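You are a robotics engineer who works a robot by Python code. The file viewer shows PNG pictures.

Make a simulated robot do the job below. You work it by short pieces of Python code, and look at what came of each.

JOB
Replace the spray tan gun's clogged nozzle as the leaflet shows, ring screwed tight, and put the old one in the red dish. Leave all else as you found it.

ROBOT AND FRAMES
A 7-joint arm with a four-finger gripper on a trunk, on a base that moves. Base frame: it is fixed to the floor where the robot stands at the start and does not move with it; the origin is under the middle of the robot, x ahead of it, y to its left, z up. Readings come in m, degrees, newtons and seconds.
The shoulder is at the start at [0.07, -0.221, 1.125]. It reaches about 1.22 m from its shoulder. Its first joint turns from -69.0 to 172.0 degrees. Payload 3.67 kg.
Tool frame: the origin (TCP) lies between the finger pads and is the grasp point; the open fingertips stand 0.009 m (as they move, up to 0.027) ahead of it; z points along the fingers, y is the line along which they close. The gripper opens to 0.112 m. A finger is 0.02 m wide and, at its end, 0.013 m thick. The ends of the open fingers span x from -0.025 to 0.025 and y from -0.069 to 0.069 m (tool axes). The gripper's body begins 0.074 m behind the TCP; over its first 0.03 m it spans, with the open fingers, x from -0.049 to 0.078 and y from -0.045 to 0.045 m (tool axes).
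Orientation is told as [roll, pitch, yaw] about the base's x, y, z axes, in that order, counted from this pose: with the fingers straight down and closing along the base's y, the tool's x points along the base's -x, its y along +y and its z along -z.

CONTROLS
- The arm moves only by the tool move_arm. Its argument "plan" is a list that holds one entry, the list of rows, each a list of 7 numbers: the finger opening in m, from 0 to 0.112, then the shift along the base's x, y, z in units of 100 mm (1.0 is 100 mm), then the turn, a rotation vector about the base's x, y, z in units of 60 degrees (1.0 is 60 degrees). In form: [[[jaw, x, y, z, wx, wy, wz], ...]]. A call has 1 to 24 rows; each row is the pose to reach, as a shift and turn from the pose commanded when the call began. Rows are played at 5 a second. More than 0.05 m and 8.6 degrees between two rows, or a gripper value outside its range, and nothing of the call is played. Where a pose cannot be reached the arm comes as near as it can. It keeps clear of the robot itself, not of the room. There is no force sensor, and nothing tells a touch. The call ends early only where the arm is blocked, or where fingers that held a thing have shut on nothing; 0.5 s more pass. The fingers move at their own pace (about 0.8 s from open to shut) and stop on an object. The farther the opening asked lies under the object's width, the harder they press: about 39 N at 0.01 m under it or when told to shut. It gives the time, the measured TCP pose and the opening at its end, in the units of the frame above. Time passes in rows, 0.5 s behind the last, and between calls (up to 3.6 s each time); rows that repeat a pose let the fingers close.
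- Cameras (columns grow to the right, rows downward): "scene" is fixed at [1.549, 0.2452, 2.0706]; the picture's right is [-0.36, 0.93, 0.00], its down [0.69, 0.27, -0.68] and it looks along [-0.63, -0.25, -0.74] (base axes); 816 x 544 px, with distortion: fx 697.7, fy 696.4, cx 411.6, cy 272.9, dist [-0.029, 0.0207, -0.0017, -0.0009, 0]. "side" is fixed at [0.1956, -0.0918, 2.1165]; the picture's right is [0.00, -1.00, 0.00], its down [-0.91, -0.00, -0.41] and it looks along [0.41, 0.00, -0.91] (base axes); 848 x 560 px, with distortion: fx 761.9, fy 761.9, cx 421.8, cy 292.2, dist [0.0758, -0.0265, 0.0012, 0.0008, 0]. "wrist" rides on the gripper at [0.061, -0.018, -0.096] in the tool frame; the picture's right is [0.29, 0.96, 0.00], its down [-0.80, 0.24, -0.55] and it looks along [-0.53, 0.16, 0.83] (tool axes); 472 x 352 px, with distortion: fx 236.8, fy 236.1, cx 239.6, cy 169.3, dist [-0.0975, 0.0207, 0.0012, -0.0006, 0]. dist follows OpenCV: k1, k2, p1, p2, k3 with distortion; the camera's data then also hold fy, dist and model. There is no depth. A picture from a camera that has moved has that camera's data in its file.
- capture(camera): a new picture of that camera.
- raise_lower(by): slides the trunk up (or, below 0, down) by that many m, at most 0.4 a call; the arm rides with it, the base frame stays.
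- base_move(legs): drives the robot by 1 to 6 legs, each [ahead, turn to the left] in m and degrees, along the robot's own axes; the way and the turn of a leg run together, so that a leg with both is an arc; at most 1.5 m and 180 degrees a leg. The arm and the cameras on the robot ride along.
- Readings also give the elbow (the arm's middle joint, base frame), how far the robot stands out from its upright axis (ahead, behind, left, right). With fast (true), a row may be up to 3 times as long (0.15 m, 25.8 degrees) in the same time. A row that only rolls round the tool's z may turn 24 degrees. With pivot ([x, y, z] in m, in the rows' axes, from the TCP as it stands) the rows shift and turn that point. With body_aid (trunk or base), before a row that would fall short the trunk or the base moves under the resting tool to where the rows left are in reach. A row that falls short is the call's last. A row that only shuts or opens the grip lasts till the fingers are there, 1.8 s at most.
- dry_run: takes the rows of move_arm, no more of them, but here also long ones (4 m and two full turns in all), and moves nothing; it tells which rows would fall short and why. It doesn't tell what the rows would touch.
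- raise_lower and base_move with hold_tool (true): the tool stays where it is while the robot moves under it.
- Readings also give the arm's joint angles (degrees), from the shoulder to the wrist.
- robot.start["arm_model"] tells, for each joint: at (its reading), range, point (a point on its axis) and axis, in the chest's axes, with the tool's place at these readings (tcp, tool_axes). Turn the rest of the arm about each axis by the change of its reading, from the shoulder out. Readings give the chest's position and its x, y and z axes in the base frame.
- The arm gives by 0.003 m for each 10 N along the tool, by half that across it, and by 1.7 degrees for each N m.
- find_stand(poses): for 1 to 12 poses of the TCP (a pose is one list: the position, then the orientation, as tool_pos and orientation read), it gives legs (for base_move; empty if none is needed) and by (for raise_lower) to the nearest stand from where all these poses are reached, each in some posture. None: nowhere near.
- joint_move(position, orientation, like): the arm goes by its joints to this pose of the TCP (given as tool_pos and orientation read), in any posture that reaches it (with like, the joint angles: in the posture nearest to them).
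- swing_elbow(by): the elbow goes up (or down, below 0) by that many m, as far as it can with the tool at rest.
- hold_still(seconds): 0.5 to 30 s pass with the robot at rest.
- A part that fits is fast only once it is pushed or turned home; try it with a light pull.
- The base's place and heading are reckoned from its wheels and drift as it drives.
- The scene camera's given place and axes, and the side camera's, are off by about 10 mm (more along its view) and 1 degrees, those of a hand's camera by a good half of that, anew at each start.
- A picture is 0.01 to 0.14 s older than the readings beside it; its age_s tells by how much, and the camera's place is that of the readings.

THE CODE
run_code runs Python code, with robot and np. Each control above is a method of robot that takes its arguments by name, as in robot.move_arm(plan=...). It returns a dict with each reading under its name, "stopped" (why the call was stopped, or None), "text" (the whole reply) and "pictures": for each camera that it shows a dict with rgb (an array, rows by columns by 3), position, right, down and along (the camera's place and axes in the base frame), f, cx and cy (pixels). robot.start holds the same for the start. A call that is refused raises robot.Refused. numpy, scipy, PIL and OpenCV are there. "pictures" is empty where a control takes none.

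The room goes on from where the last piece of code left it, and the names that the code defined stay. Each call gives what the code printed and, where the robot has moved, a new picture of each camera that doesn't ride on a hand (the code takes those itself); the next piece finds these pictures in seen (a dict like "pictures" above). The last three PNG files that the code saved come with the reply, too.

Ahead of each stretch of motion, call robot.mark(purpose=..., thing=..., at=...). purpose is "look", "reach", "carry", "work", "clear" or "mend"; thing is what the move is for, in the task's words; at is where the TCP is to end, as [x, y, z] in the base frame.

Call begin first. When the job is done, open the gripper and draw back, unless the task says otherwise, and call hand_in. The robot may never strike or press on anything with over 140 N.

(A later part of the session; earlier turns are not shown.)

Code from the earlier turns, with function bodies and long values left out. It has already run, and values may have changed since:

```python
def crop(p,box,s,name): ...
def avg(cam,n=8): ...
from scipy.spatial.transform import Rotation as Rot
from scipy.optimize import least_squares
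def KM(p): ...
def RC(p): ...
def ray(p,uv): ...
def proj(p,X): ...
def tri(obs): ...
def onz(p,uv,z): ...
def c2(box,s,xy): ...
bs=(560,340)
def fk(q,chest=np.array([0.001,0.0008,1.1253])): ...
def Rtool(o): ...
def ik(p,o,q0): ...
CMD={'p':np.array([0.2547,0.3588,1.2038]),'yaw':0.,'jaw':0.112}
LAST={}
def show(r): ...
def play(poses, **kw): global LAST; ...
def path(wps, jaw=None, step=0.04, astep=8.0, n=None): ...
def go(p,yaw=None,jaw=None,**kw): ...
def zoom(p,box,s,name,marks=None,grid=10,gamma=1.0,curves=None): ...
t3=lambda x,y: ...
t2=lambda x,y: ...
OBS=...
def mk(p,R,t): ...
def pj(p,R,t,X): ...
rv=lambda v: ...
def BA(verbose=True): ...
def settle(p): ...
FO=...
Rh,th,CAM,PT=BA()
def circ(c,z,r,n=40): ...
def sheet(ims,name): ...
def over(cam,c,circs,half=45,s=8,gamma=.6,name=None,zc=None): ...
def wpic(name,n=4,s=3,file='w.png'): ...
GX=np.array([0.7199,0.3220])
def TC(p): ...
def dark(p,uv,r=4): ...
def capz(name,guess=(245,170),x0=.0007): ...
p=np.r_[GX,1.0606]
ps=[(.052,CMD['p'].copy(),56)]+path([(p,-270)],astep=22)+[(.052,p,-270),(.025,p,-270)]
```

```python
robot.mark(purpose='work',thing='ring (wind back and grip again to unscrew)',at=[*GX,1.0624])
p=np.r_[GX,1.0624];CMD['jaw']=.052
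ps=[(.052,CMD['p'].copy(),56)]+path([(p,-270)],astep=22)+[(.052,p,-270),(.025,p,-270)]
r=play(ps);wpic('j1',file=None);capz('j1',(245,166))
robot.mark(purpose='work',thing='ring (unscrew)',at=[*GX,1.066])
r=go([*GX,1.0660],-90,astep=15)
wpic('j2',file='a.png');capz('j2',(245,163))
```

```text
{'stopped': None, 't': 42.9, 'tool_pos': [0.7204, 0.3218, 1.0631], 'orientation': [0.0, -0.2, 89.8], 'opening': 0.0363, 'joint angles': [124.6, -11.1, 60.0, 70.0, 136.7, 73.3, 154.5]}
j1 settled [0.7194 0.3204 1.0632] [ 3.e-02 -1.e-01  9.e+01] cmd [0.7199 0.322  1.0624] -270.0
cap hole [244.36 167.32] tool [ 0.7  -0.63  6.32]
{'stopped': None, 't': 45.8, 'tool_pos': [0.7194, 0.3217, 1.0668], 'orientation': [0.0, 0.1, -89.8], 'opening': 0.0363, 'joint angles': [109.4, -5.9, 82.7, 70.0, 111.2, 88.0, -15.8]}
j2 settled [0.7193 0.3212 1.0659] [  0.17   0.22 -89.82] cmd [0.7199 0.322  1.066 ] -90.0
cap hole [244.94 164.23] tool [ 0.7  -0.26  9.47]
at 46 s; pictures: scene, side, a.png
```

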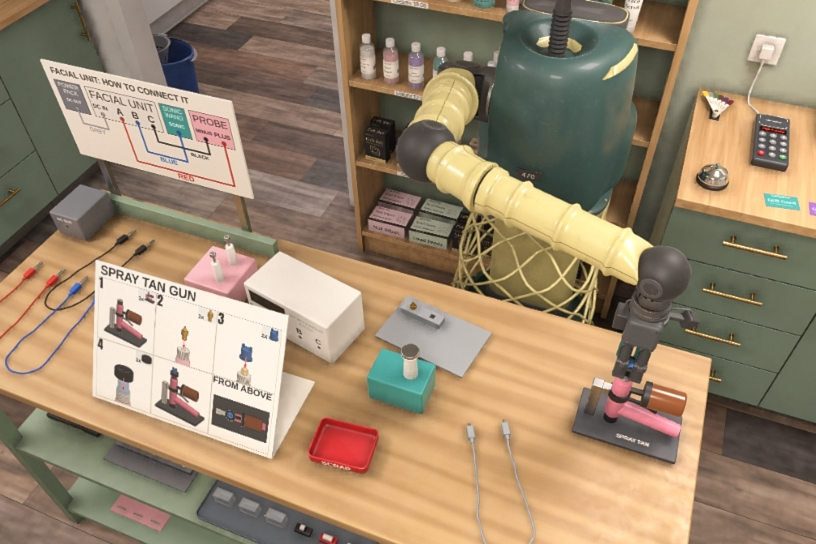

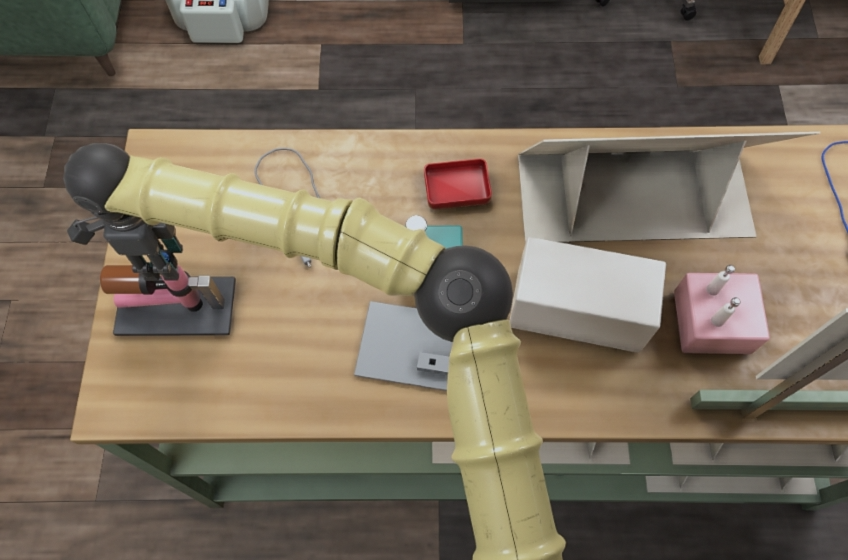

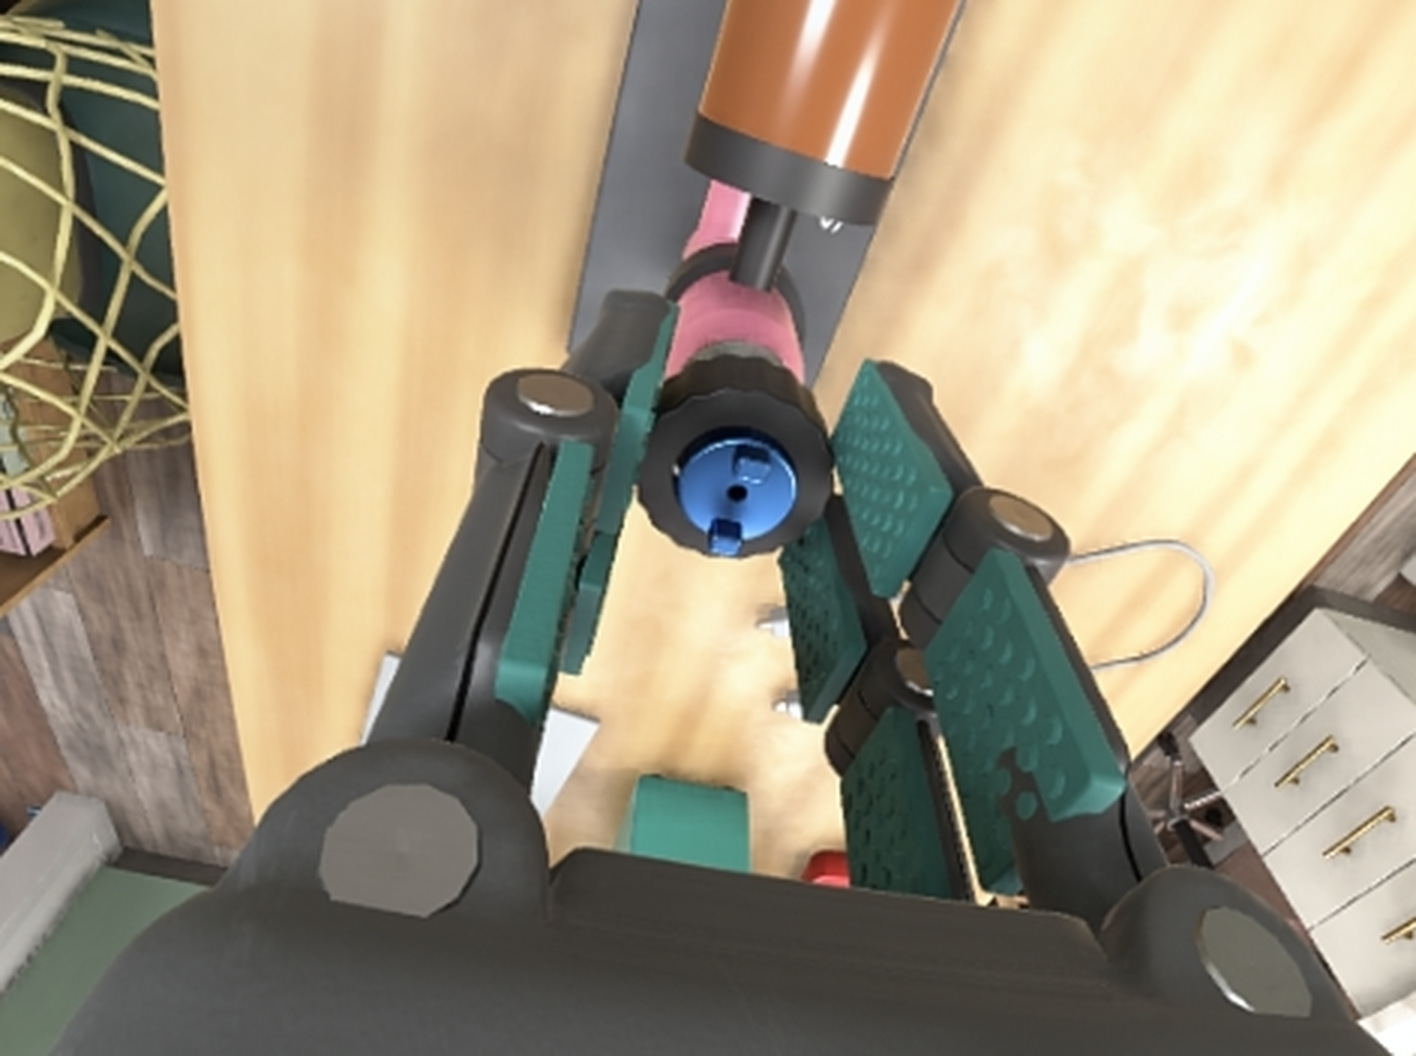

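```python
robot.mark(purpose='carry',thing='ring (lift off, then to the mat)',at=[0.64,-0.015,0.895])
r=go([*GX,1.072],n=2)
if r['tool_pos'][2]>1.070:
    r=go([*GX,1.112],step=.01)
wpic('k1',file='a.png')
```

```text
{'stopped': None, 't': 46.5, 'tool_pos': [0.7201, 0.3219, 1.0715], 'orientation': [0.1, 0.1, -89.9], 'opening': 0.0363, 'joint angles': [109.6, -6.0, 82.8, 69.6, 111.4, 88.3, -15.8]}
{'stopped': None, 't': 47.6, 'tool_pos': [0.7198, 0.3207, 1.1125], 'orientation': [0.1, 0.1, -89.9], 'opening': 0.0363, 'joint angles': [111.8, -6.3, 84.4, 67.7, 112.9, 90.9, -16.8]}
k1 settled [0.7187 0.3203 1.1135] [ 5.000e-02  8.000e-02 -9.005e+01] cmd [0.7199 0.322  1.112 ] -90.0
at 48 s; pictures: scene, side, a.png
```

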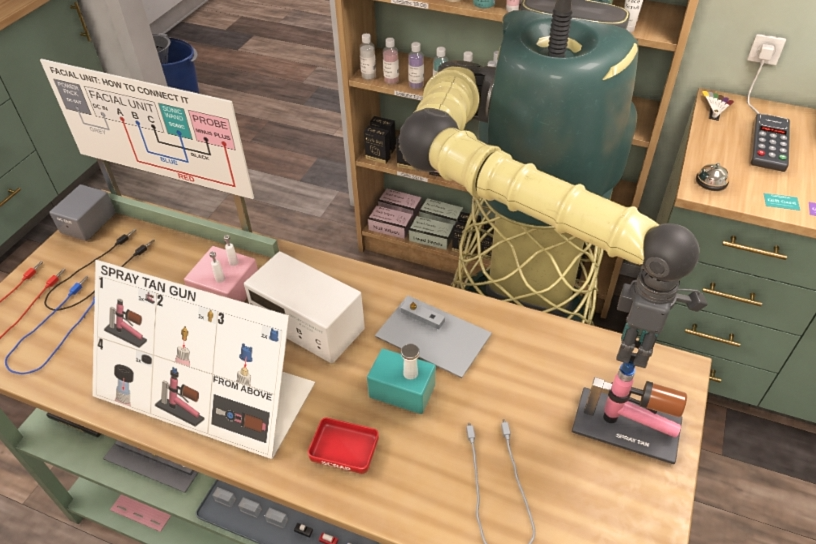

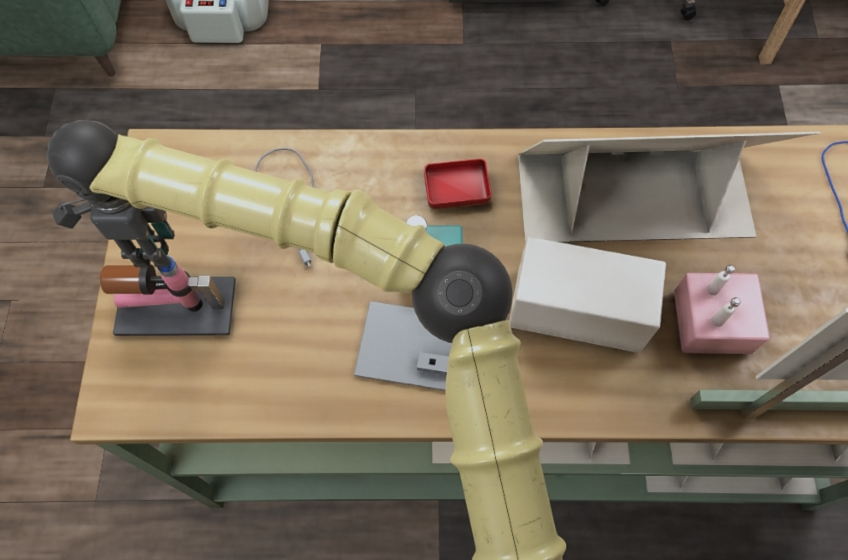

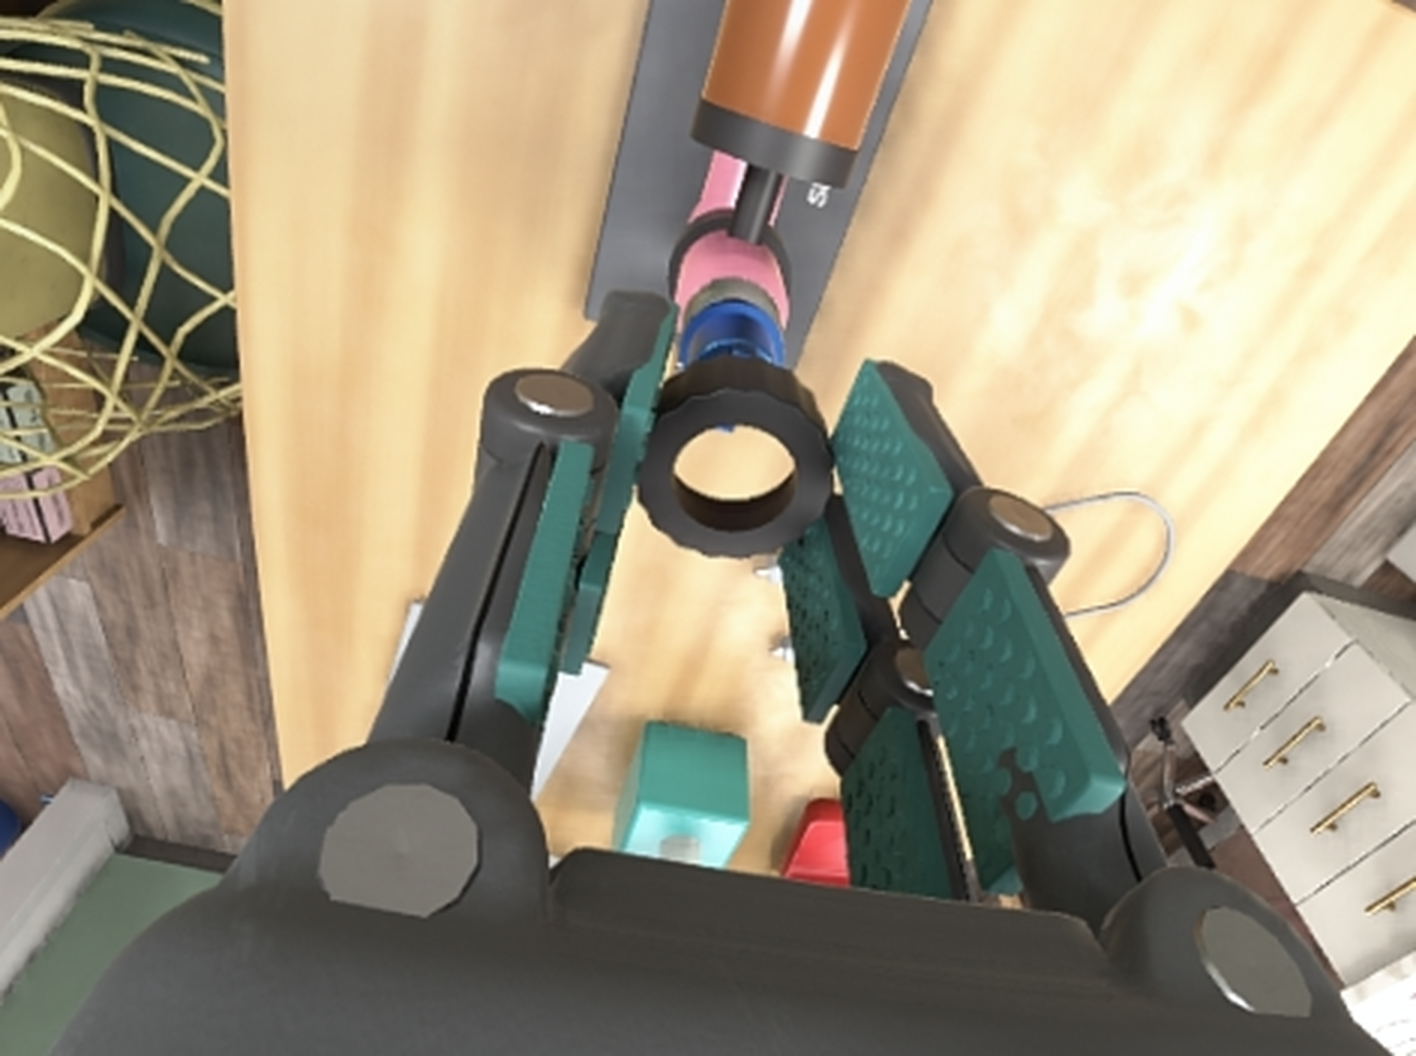

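```python
m=lambda x,y:c2((365,285),8,(x,y))
for k,uv in dict(nearp=m(1015,381),farp=m(775,738),farm=m(80,404)).items(): print(k,onz(CAM['S'],uv,.863).round(4))
Xh,e=tri([(CAM['S'],m(540,250)),(CAM['D'],(432,361.5))]);print('hole',Xh,e)
for k,uv in dict(a=m(640,258),b=m(592,318),c=m(287,182),noz=m(386,176)).items(): print(k,onz(CAM['S'],uv,Xh[2]).round(4))
print('dish',tri([(CAM['S'],(343.5,443)),(CAM['D'],(458,183))]))
RP=np.array([0.650,-0.002])
r=play(path([([.705,.24,1.112],-90),([.665,.07,1.02],-90),([*RP,.96],-90)],step=.035))
wpic('k2',file='a.png')
```

```text
nearp [0.5915 0.036  0.863 ]
farp [0.728  0.0127 0.863 ]
farm [ 0.6907 -0.2029  0.863 ]
hole [ 0.609  -0.0976  0.8826] [0.0001, 0.0001]
a [ 0.6019 -0.0708  0.8826]
b [ 0.6268 -0.0758  0.8826]
c [ 0.6109 -0.1731  0.8826]
noz [ 0.599  -0.1478  0.8826]
dish (array([ 0.9654, -0.147 ,  0.8777]), [0.0003, 0.0003])
{'stopped': None, 't': 50.3, 'tool_pos': [0.6521, -0.0041, 0.9603], 'orientation': [-0.1, 0.1, -89.9], 'opening': 0.0363, 'joint angles': [108.3, 31.0, 74.9, 111.7, 102.7, 79.2, -12.5]}
k2 settled [ 0.6517 -0.0051  0.9585] [-4.000e-02  7.000e-02 -9.011e+01] cmd [ 0.65  -0.002  0.96 ] -90.0
at 50 s; pictures: scene, side, a.png
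```

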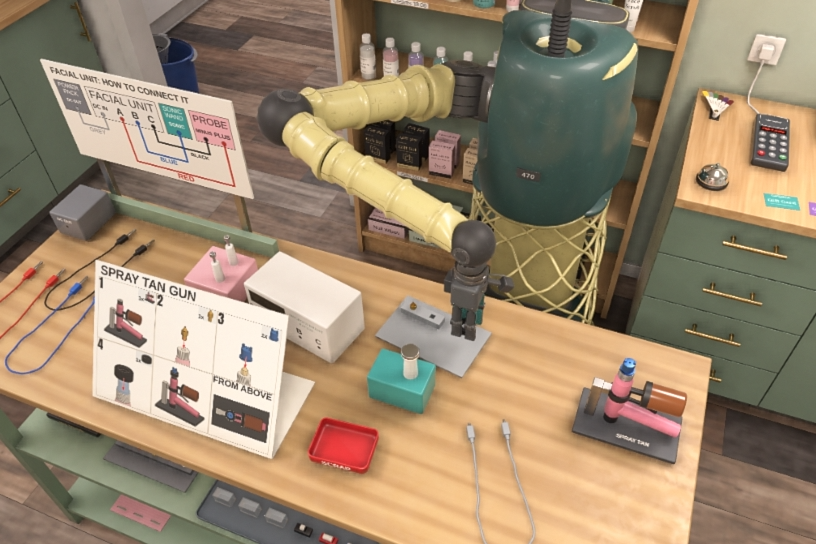

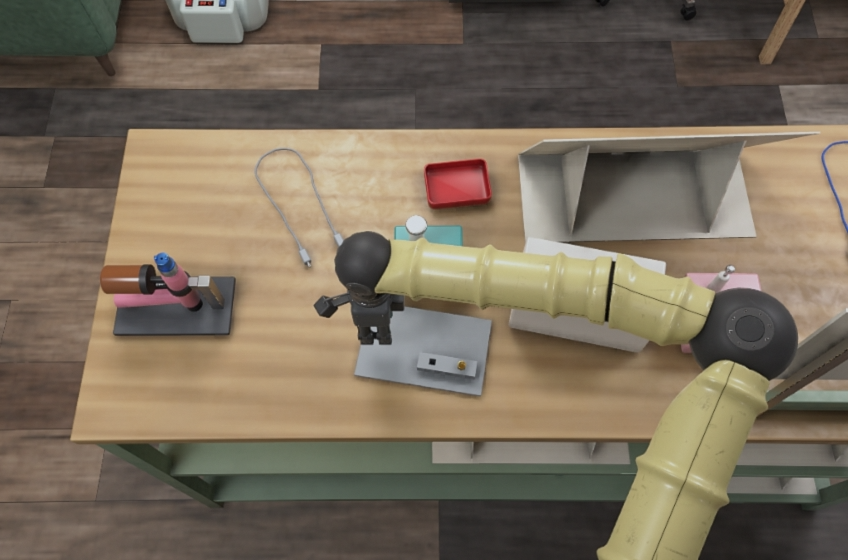

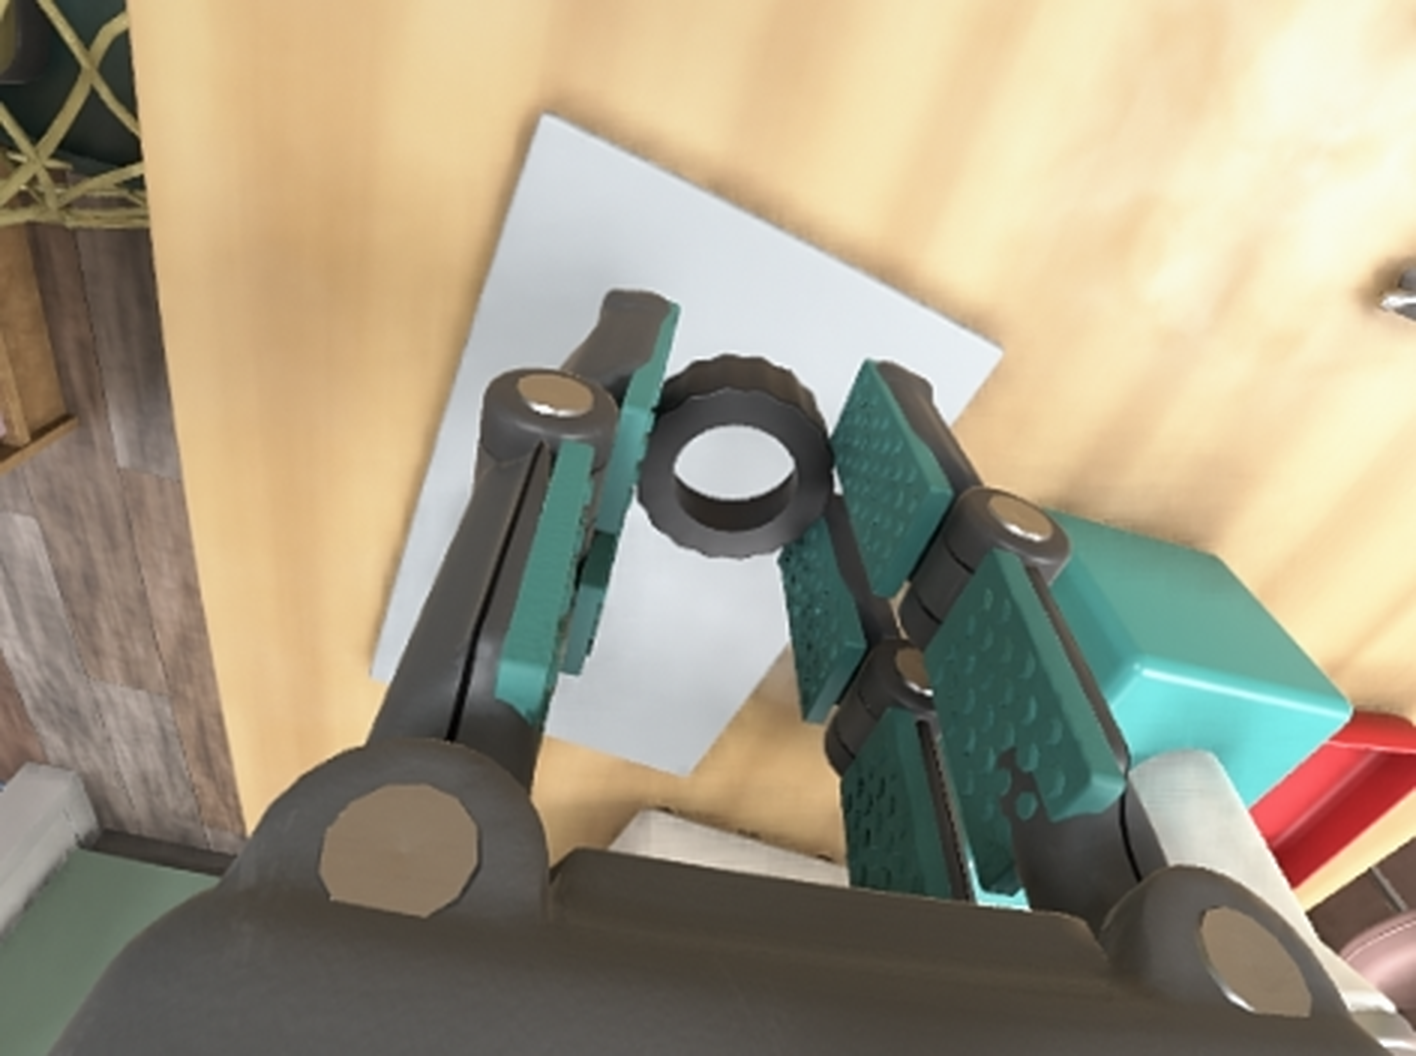

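```python
print(LAST['text'])
S1=avg('scene',4);D1=avg('side',4)
OBS['matf+']['k2']=t3(1003,351);OBS['matf-']['k2']=t3(688,776)
OBS['matn+']={'k2':t3(543,112),'S':m(1015,381),'D':(355.5,375.5)}
OBS['matn-']={'k2':t3(370,675),'D':(482.5,393)}
OBS['matf+']['k1']=t3(609,665);OBS['matf+']['h2']=t3(681,740);OBS['matf+']['j2']=t3(600,720)
OBS['bf-'].update(g1=t3(632,25),g2=t3(876,56),g3=t3(529,149));OBS['bn-'].update(g1=t3(924,123),g3=t3(804,15))
OBS['bf+']={'g2':t3(361,198),'S':c2(bs,7,(806,858))}
OBS['tn+'].update(g3=t3(1316,406));OBS['tf+'].update(g3=t3(311,729))
OBS['cap']['h2']=(244.71,169.47);OBS['cap']['j2']=(244.94,164.23)
FO+=[('k2',1,0,t3(866,360)),('k2',-1,0,t3(681,304))]
Rh,th,CAM,PT=BA()
zoom(D1,(660,260,848,440),6,'a.png',grid=20);zoom(S1,(20,40,340,260),4,'b.png',grid=20)
```

```text
t: 50.3
tool_pos: [0.6521, -0.0041, 0.9603]
orientation: [-0.1, 0.1, -89.9]
opening: 0.0363
joint angles: [108.3, 31.0, 74.9, 111.7, 102.7, 79.2, -12.5]
elbow: [0.5133, -0.4607, 1.2606]
joints allow a turn about the tool's z of: [220.0, -160.0]
trunk travel left (down, up): [-0.573, 0.267]
robot x, y, heading: [0.0006, 0.003, -0.1]
stands out: [0.703, 0.28, 0.3, 0.543]
chest position: [0.0007, -0.0004, 1.1244]
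chest axes: [[1.0, 0.0002, -0.0003], [-0.0002, 1.0, 0.0001], [0.0003, -0.0001, 1.0]]
bn+ w0 [0.5 1. ]
matf+ D [ 0.9 -1.1]
matn- D [-0.6  1.6]
he [ 3.9 -3.4  1. ] [ 0.15 -0.29  0.21] sd [0.5 0.3 3.8] [0.09 0.12 0.09]
fing [ 0.0247  0.0051 -0.      0.0151  0.0199  0.0238  0.0273  0.0096] ['a1', 'a2', 'a3', 'k2', 'w0'] cost 29.549252371592534
a1 [-0.7 -0.1 -0.2] [ 0.03  0.09 -0.03]
a2 [ 0.4 -0.4  0. ] [-0.04 -0.04  0.05]
a3 [-0.2 -0.9 -0.1] [-0.05  0.01 -0.02]
g1 [0.2 1.  0.4] [ 0.01 -0.   -0.01]
g2 [-0.5  0.3  0.2] [ 0.02  0.01 -0.  ]
g3 [ 0.6 -0.4 -0.2] [-0.   -0.03 -0.01]
h2 [-0.1 -0.1  0. ] [ 0.03 -0.    0.  ]
j2 [ 0.1  0.7 -0.2] [-0.05  0.01 -0.01]
k1 [ 0.2 -0.   0.1] [-0.02 -0.03  0.04]
k2 [-0.3  0.1 -0.2] [0.   0.04 0.06]
w0 [0.2 0.  0.2] [ 0.02 -0.08 -0.01]
cap [0.7195 0.3214 1.055 ] [0.3 0.3 3.8]
bn+ [0.6658 0.455  0.8688] [0.9 1.  4.5]
bn- [0.6656 0.2574 0.8682] [0.6 0.6 4.4]
bf- [0.7737 0.2576 0.8694] [0.6 0.6 4.5]
post [0.7196 0.2797 0.9713] [0.6 0.6 4.1]
postf- [0.7283 0.2703 0.9719] [0.6 0.6 4.3]
postn- [0.7107 0.2708 0.973 ] [0.6 0.6 4.2]
matf+ [0.7275 0.0123 0.8622] [0.8 1.  4.2]
matf- [ 0.6914 -0.2032  0.8636] [1.2 2.1 4.5]
plug1 [0.7962 0.1255 0.866 ] [1.  1.2 4.5]
plug2 [0.8289 0.0629 0.8657] [1.1 1.4 4.5]
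tn+ [0.4858 0.4962 0.8594] [1.2 1.3 4.4]
tf+ [1.105  0.5004 0.8549] [5.2 2.6 6.1]
wand [ 0.8019 -0.0715  1.0085] [1.6 1.7 4.5]
matn+ [0.5905 0.0349 0.8604] [0.9 0.9 5. ]
matn- [ 0.555  -0.1812  0.8633] [1.5 2.3 4.7]
bf+ [0.7738 0.4545 0.8712] [1.2 1.6 5.1]
at 50 s; pictures: a.png, b.png
```

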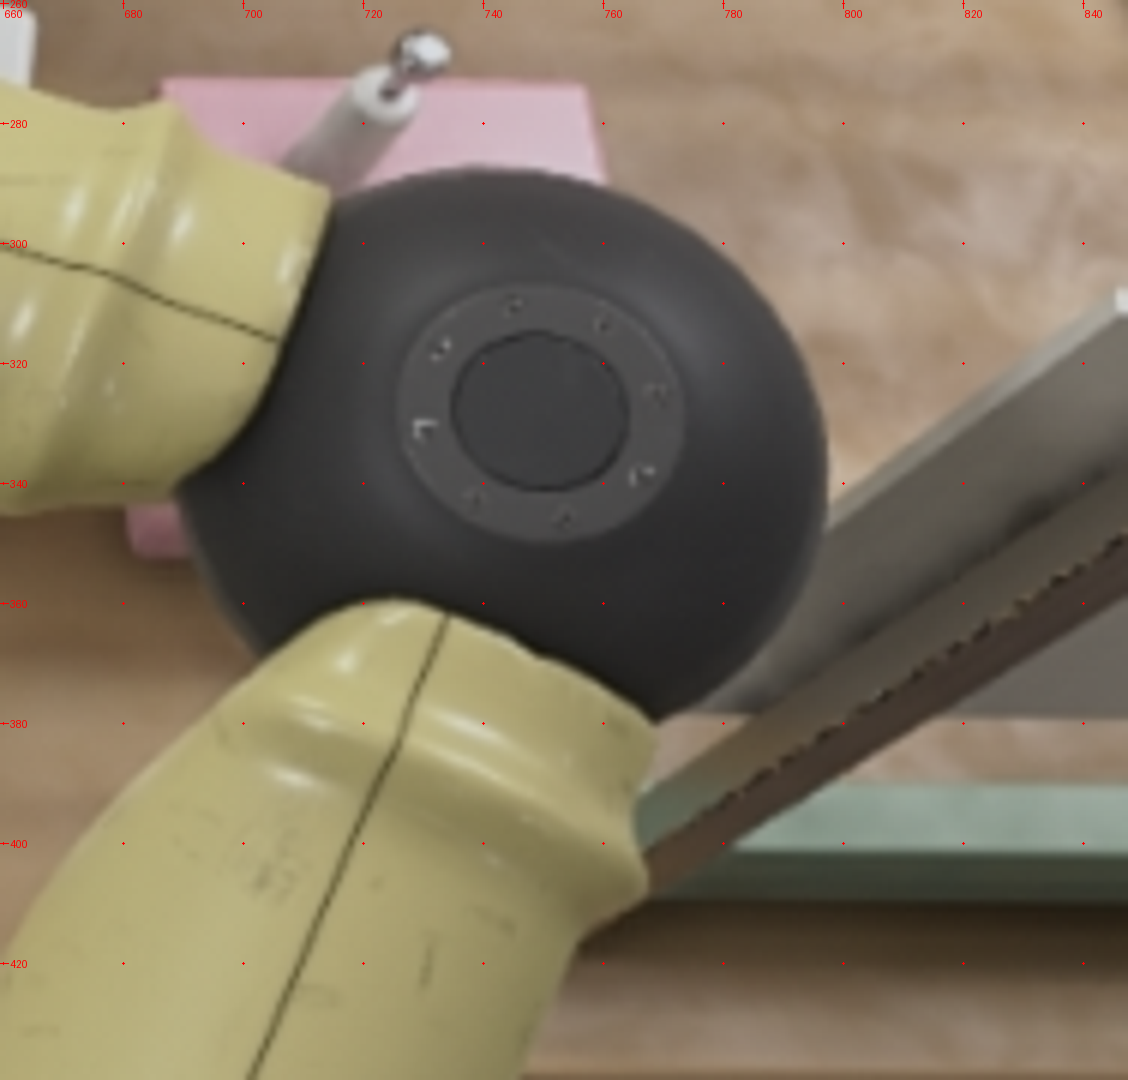

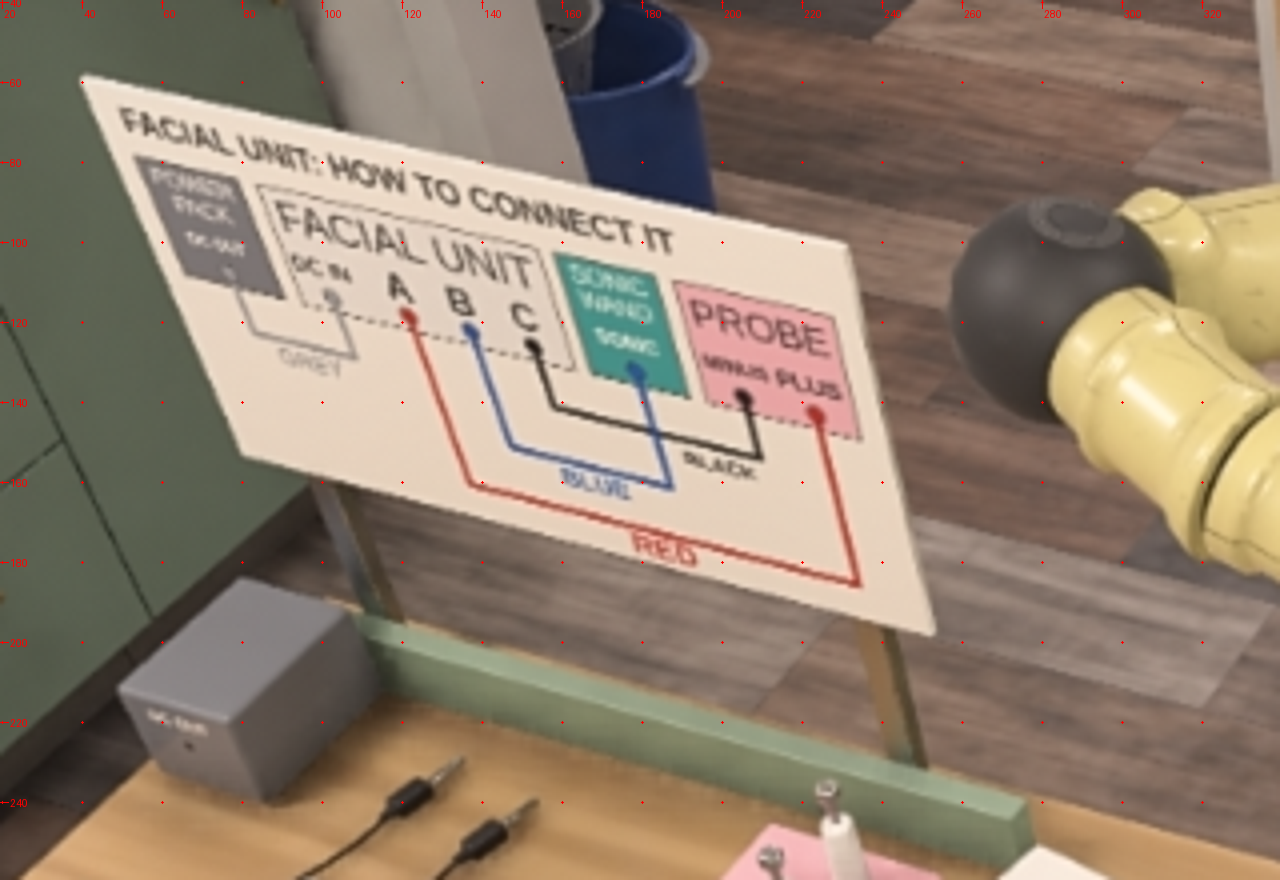

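```python
St,e=tri([(CAM['S'],(231,100)),(CAM['D'],(846.5,308))]);print(St,e)
Sb,e=tri([(CAM['S'],(253,197.5)),(CAM['D'],(757,378))]);print(Sb,e)
def clear(q):
    # distance of upper arm / elbow / forearm centre lines to the sign's plate
    P_,R_,E=fk(q);Wr=P_+np.array([0,0,.2215]);Sh=np.array([.07,-.2215,1.125])
    L=np.r_[np.linspace(Sh,E,20),np.linspace(E,Wr,20)]
    c=np.c_[np.clip(L[:,0],St[0]-.025,St[0]),np.clip(L[:,1],-1.2,St[1]),np.clip(L[:,2],.86,St[2])]
    return np.linalg.norm(L-c,axis=1).min()
q=np.array(LAST['joint angles']);print(fk(q)[2],clear(q))
def ik3(p,o,q0,q3):
    def f(q):
        P_,R_,_=fk(q); return np.r_[(P_-p)*1000,Rot.from_matrix(R_@Rtool(o).T).as_rotvec()*500,(q[2]-q3)]
    return least_squares(f,np.array(q0,float)).x
for nm,p in dict(now=[.65,0,.96],ring=[.65,0,.892],cap=[.67,-.06,.9],noz=[.60,-.147,.912],nozup=[.6,-.147,.98],dish=[.965,-.147,.9]).items():
    print(nm,'minnorm',ik(p,[0,0,-90],q).round(0))
    for q3 in [75,65,55,45,35]:
        qq=ik3(p,[0,0,-90],q,q3);print('  ',qq.round(0),fk(qq)[2].round(3),round(clear(qq),3))
```

```text
[ 0.5349 -0.5688  1.2889] [0.0002, 0.0002]
[ 0.5343 -0.5716  1.025 ] [0.0005, 0.0005]
[ 0.51426282 -0.45818708  1.26210914] 0.11061291818331287
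now minnorm [108.  31.  75. 112. 103.  79. -12.]
   [108.  31.  75. 112. 103.  79. -12.] [ 0.516 -0.455  1.262] 0.114
   [117.  28.  65. 112. 108.  71. -14.] [ 0.502 -0.435  1.325] 0.139
   [125.  24.  55. 112. 115.  63. -18.] [ 0.484 -0.402  1.387] 0.195
   [133.  18.  45. 112. 125.  54. -24.] [ 0.459 -0.353  1.447] 0.272
   [140.   9.  35. 112. 138.  45. -34.] [ 0.427 -0.283  1.501] 0.36
ring minnorm [104.  30.  72. 112.  98.  75. -11.]
   [102.  31.  75. 112.  96.  78. -11.] [ 0.528 -0.456  1.21 ] 0.113
   [110.  28.  65. 112. 101.  70. -12.] [ 0.522 -0.436  1.273] 0.133
   [118.  24.  55. 112. 108.  61. -14.] [ 0.511 -0.403  1.337] 0.173
   [126.  18.  45. 112. 117.  51. -19.] [ 0.493 -0.353  1.4  ] 0.243
   [133.   9.  35. 112. 130.  41. -28.] [ 0.468 -0.283  1.458] 0.332
cap minnorm [105.  36.  71. 112.  98.  77. -17.]
   [102.  37.  75. 112.  96.  79. -16.] [ 0.502 -0.503  1.207] 0.067
   [110.  34.  65. 112. 101.  72. -18.] [ 0.497 -0.486  1.265] 0.084
   [118.  30.  55. 112. 107.  64. -20.] [ 0.49  -0.458  1.324] 0.118
   [125.  25.  45. 112. 114.  55. -23.] [ 0.479 -0.416  1.384] 0.183
   [132.  17.  35. 112. 125.  46. -30.] [ 0.463 -0.354  1.441] 0.267
noz minnorm [108.  48.  70. 124.  96.  78. -17.]
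   [104.  49.  75. 124.  95.  81. -17.] [ 0.429 -0.591  1.203] 0.067
   [112.  47.  65. 124.  98.  75. -17.] [ 0.426 -0.58   1.254] 0.074
   [120.  44.  55. 124. 102.  68. -19.] [ 0.423 -0.559  1.307] 0.084
   [128.  39.  45. 124. 106.  60. -21.] [ 0.417 -0.527  1.366] 0.122
   [136.  32.  35. 124. 113.  50. -25.] [ 0.409 -0.476  1.428] 0.185
nozup minnorm [112.  49.  74. 123. 102.  83. -18.]
   [111.  49.  75. 123. 102.  83. -18.] [ 0.418 -0.59   1.248] 0.077
   [119.  47.  65. 123. 105.  77. -20.] [ 0.409 -0.578  1.298] 0.089
   [128.  44.  55. 123. 109.  70. -22.] [ 0.398 -0.558  1.351] 0.115
   [135.  39.  45. 123. 114.  63. -25.] [ 0.386 -0.525  1.408] 0.162
   [143.  32.  35. 123. 122.  54. -31.] [ 0.37  -0.475  1.468] 0.224
dish minnorm [ 98.  24.  74.  61. 103.  82. -54.]
   [ 97.  24.  75.  61. 102.  83. -54.] [ 0.558 -0.398  1.176] 0.172
   [102.  22.  65.  61. 110.  78. -55.] [ 0.557 -0.387  1.211] 0.183
   [106.  20.  55.  61. 118.  73. -57.] [ 0.556 -0.369  1.244] 0.201
   [110.  17.  45.  61. 128.  69. -61.] [ 0.554 -0.345  1.275] 0.224
   [114.  13.  35.  61. 139.  65. -65.] [ 0.552 -0.315  1.302] 0.255
at 50 s; pictures: none, as the robot has not moved
```

```python
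robot.mark(purpose='carry',thing='ring to the mat, elbow clear of the sign',at=[*RP,0.892])
r=robot.swing_elbow(by=0.16);show(r);print(r['elbow']);LAST=r
r=go([*RP,.903],step=.02);print(r['elbow'],clear(np.array(r['joint angles'])))
c=wpic('k3',file='a.png')
T=TC(c)
over(T,[-.0003,-.0003],[(.0135,.0185),(.0135,.0115),(.030,.0185),(.030,.0115)],50,9,name='b.png')
```

```text
{'stopped': None, 't': 52.0, 'tool_pos': [0.6516, -0.0048, 0.958], 'orientation': [-0.1, 0.1, -90.1], 'opening': 0.0363, 'joint angles': [128.9, 21.0, 49.5, 111.7, 119.8, 58.1, -21.2]}
[0.4703, -0.3831, 1.4162]
{'stopped': None, 't': 53.1, 'tool_pos': [0.6505, -0.0042, 0.905], 'orientation': [0.0, 0.1, -90.0], 'opening': 0.0363, 'joint angles': [125.9, 19.1, 46.7, 112.1, 116.4, 53.5, -19.1]}
[0.4876, -0.3718, 1.3982] 0.23160722116475785
k3 settled [ 0.6496 -0.0042  0.9037] [-2.000e-02  1.000e-01 -8.998e+01] cmd [ 0.65  -0.002  0.903] -90.0
at 53 s; pictures: scene, side, a.png, b.png
```

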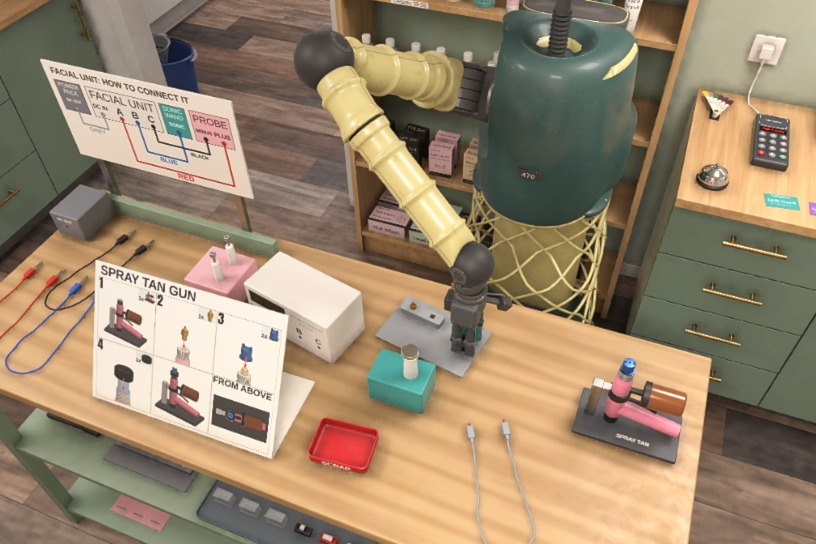

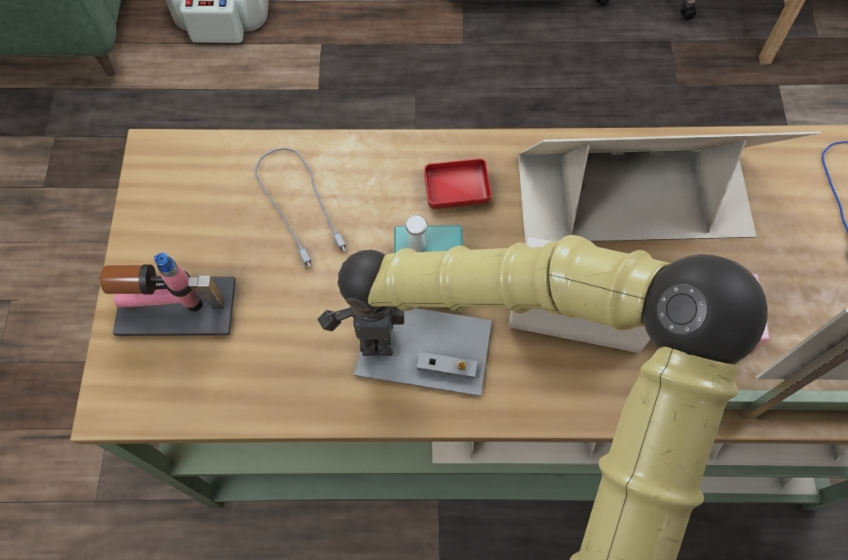

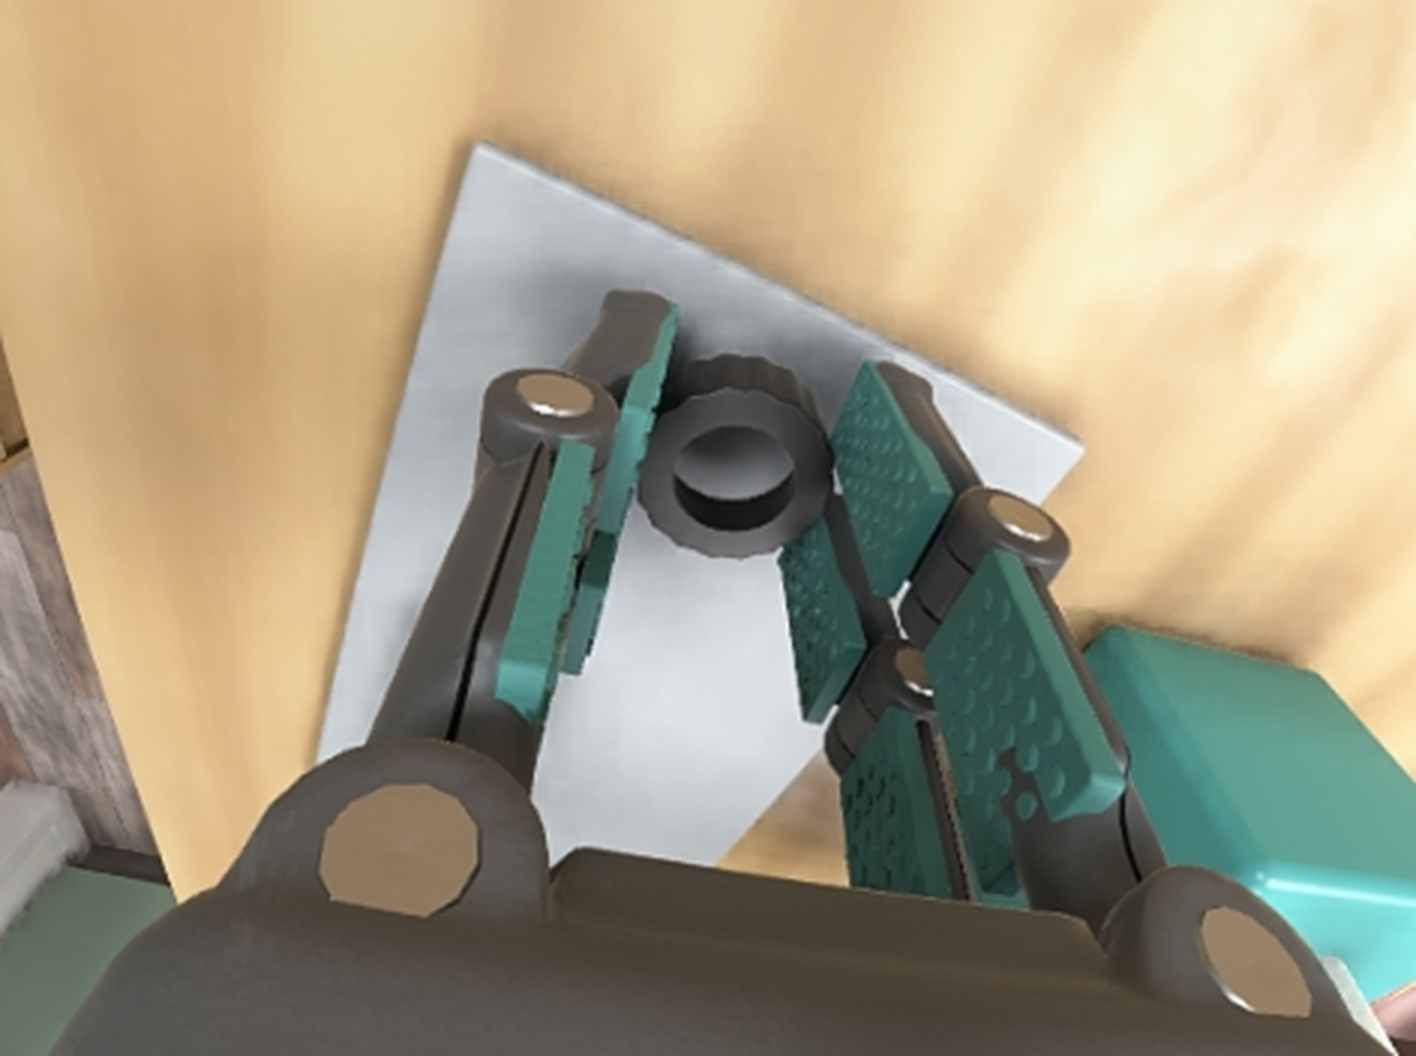

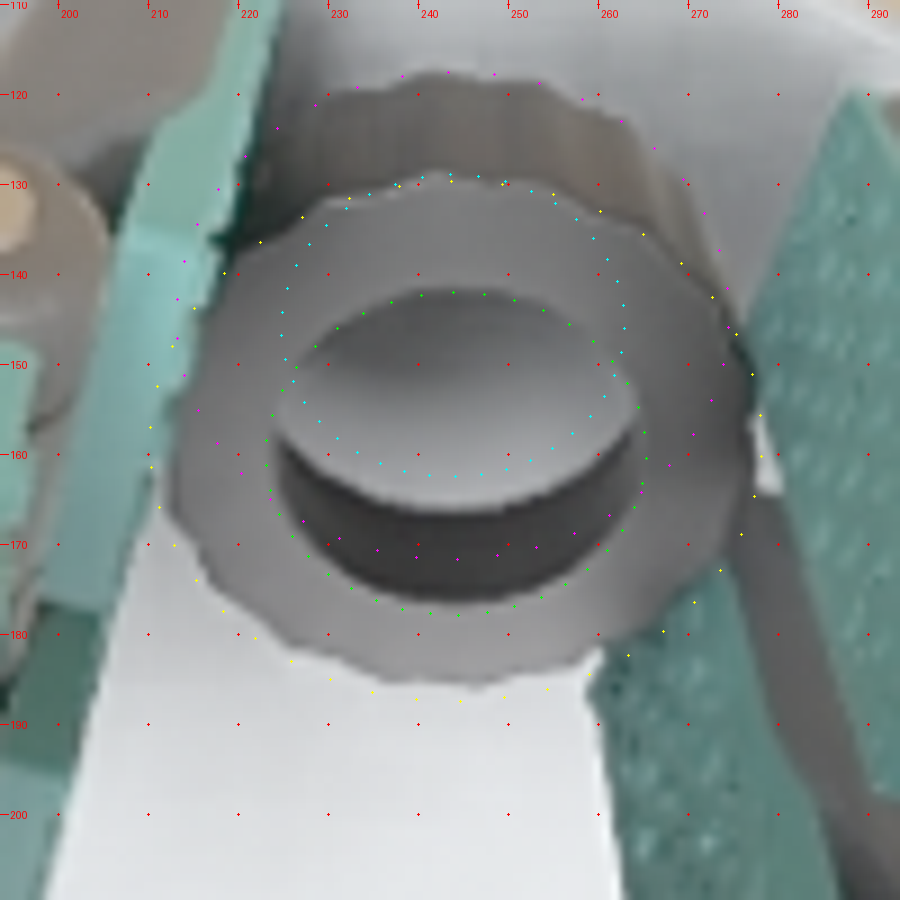

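```python
OBS['matn+']['k3']=t3(477,143);OBS['matf+']['k3']=t3(1086,450)
Rh,th,CAM,PT=BA(False);print(PT['matn+'],PT['matf+'],PT['cap'])
r=go([*RP,.8915],n=3)
wpic('k4',file=None)
robot.mark(purpose='clear',thing='ring',at=[*RP,0.96])
r=play([(.052,CMD['p'],-90)])
wpic('k5',file='a.png')
```

```text
[0.59001659 0.03497151 0.86169247] [0.72743774 0.01197458 0.8629702 ] [0.71954802 0.32136903 1.05508378]
{'stopped': None, 't': 53.9, 'tool_pos': [0.6488, -0.0038, 0.8969], 'orientation': [0.1, 0.0, -89.9], 'opening': 0.0363, 'joint angles': [125.4, 18.8, 46.4, 112.1, 115.7, 52.9, -18.6]}
k4 settled [ 0.6501 -0.0023  0.8976] [ 5.000e-02  9.000e-02 -9.005e+01] cmd [ 0.65   -0.002   0.8915] -90.0
{'stopped': None, 't': 54.5, 'tool_pos': [0.6492, -0.0043, 0.8939], 'orientation': [0.0, 0.0, -89.9], 'opening': 0.0521, 'joint angles': [125.2, 18.7, 46.2, 112.2, 115.5, 52.8, -18.5]}
k5 settled [ 0.6496 -0.0029  0.893 ] [ 3.000e-02  1.100e-01 -9.008e+01] cmd [ 0.65   -0.002   0.8915] -90.0
at 55 s; pictures: scene, side, a.png
```

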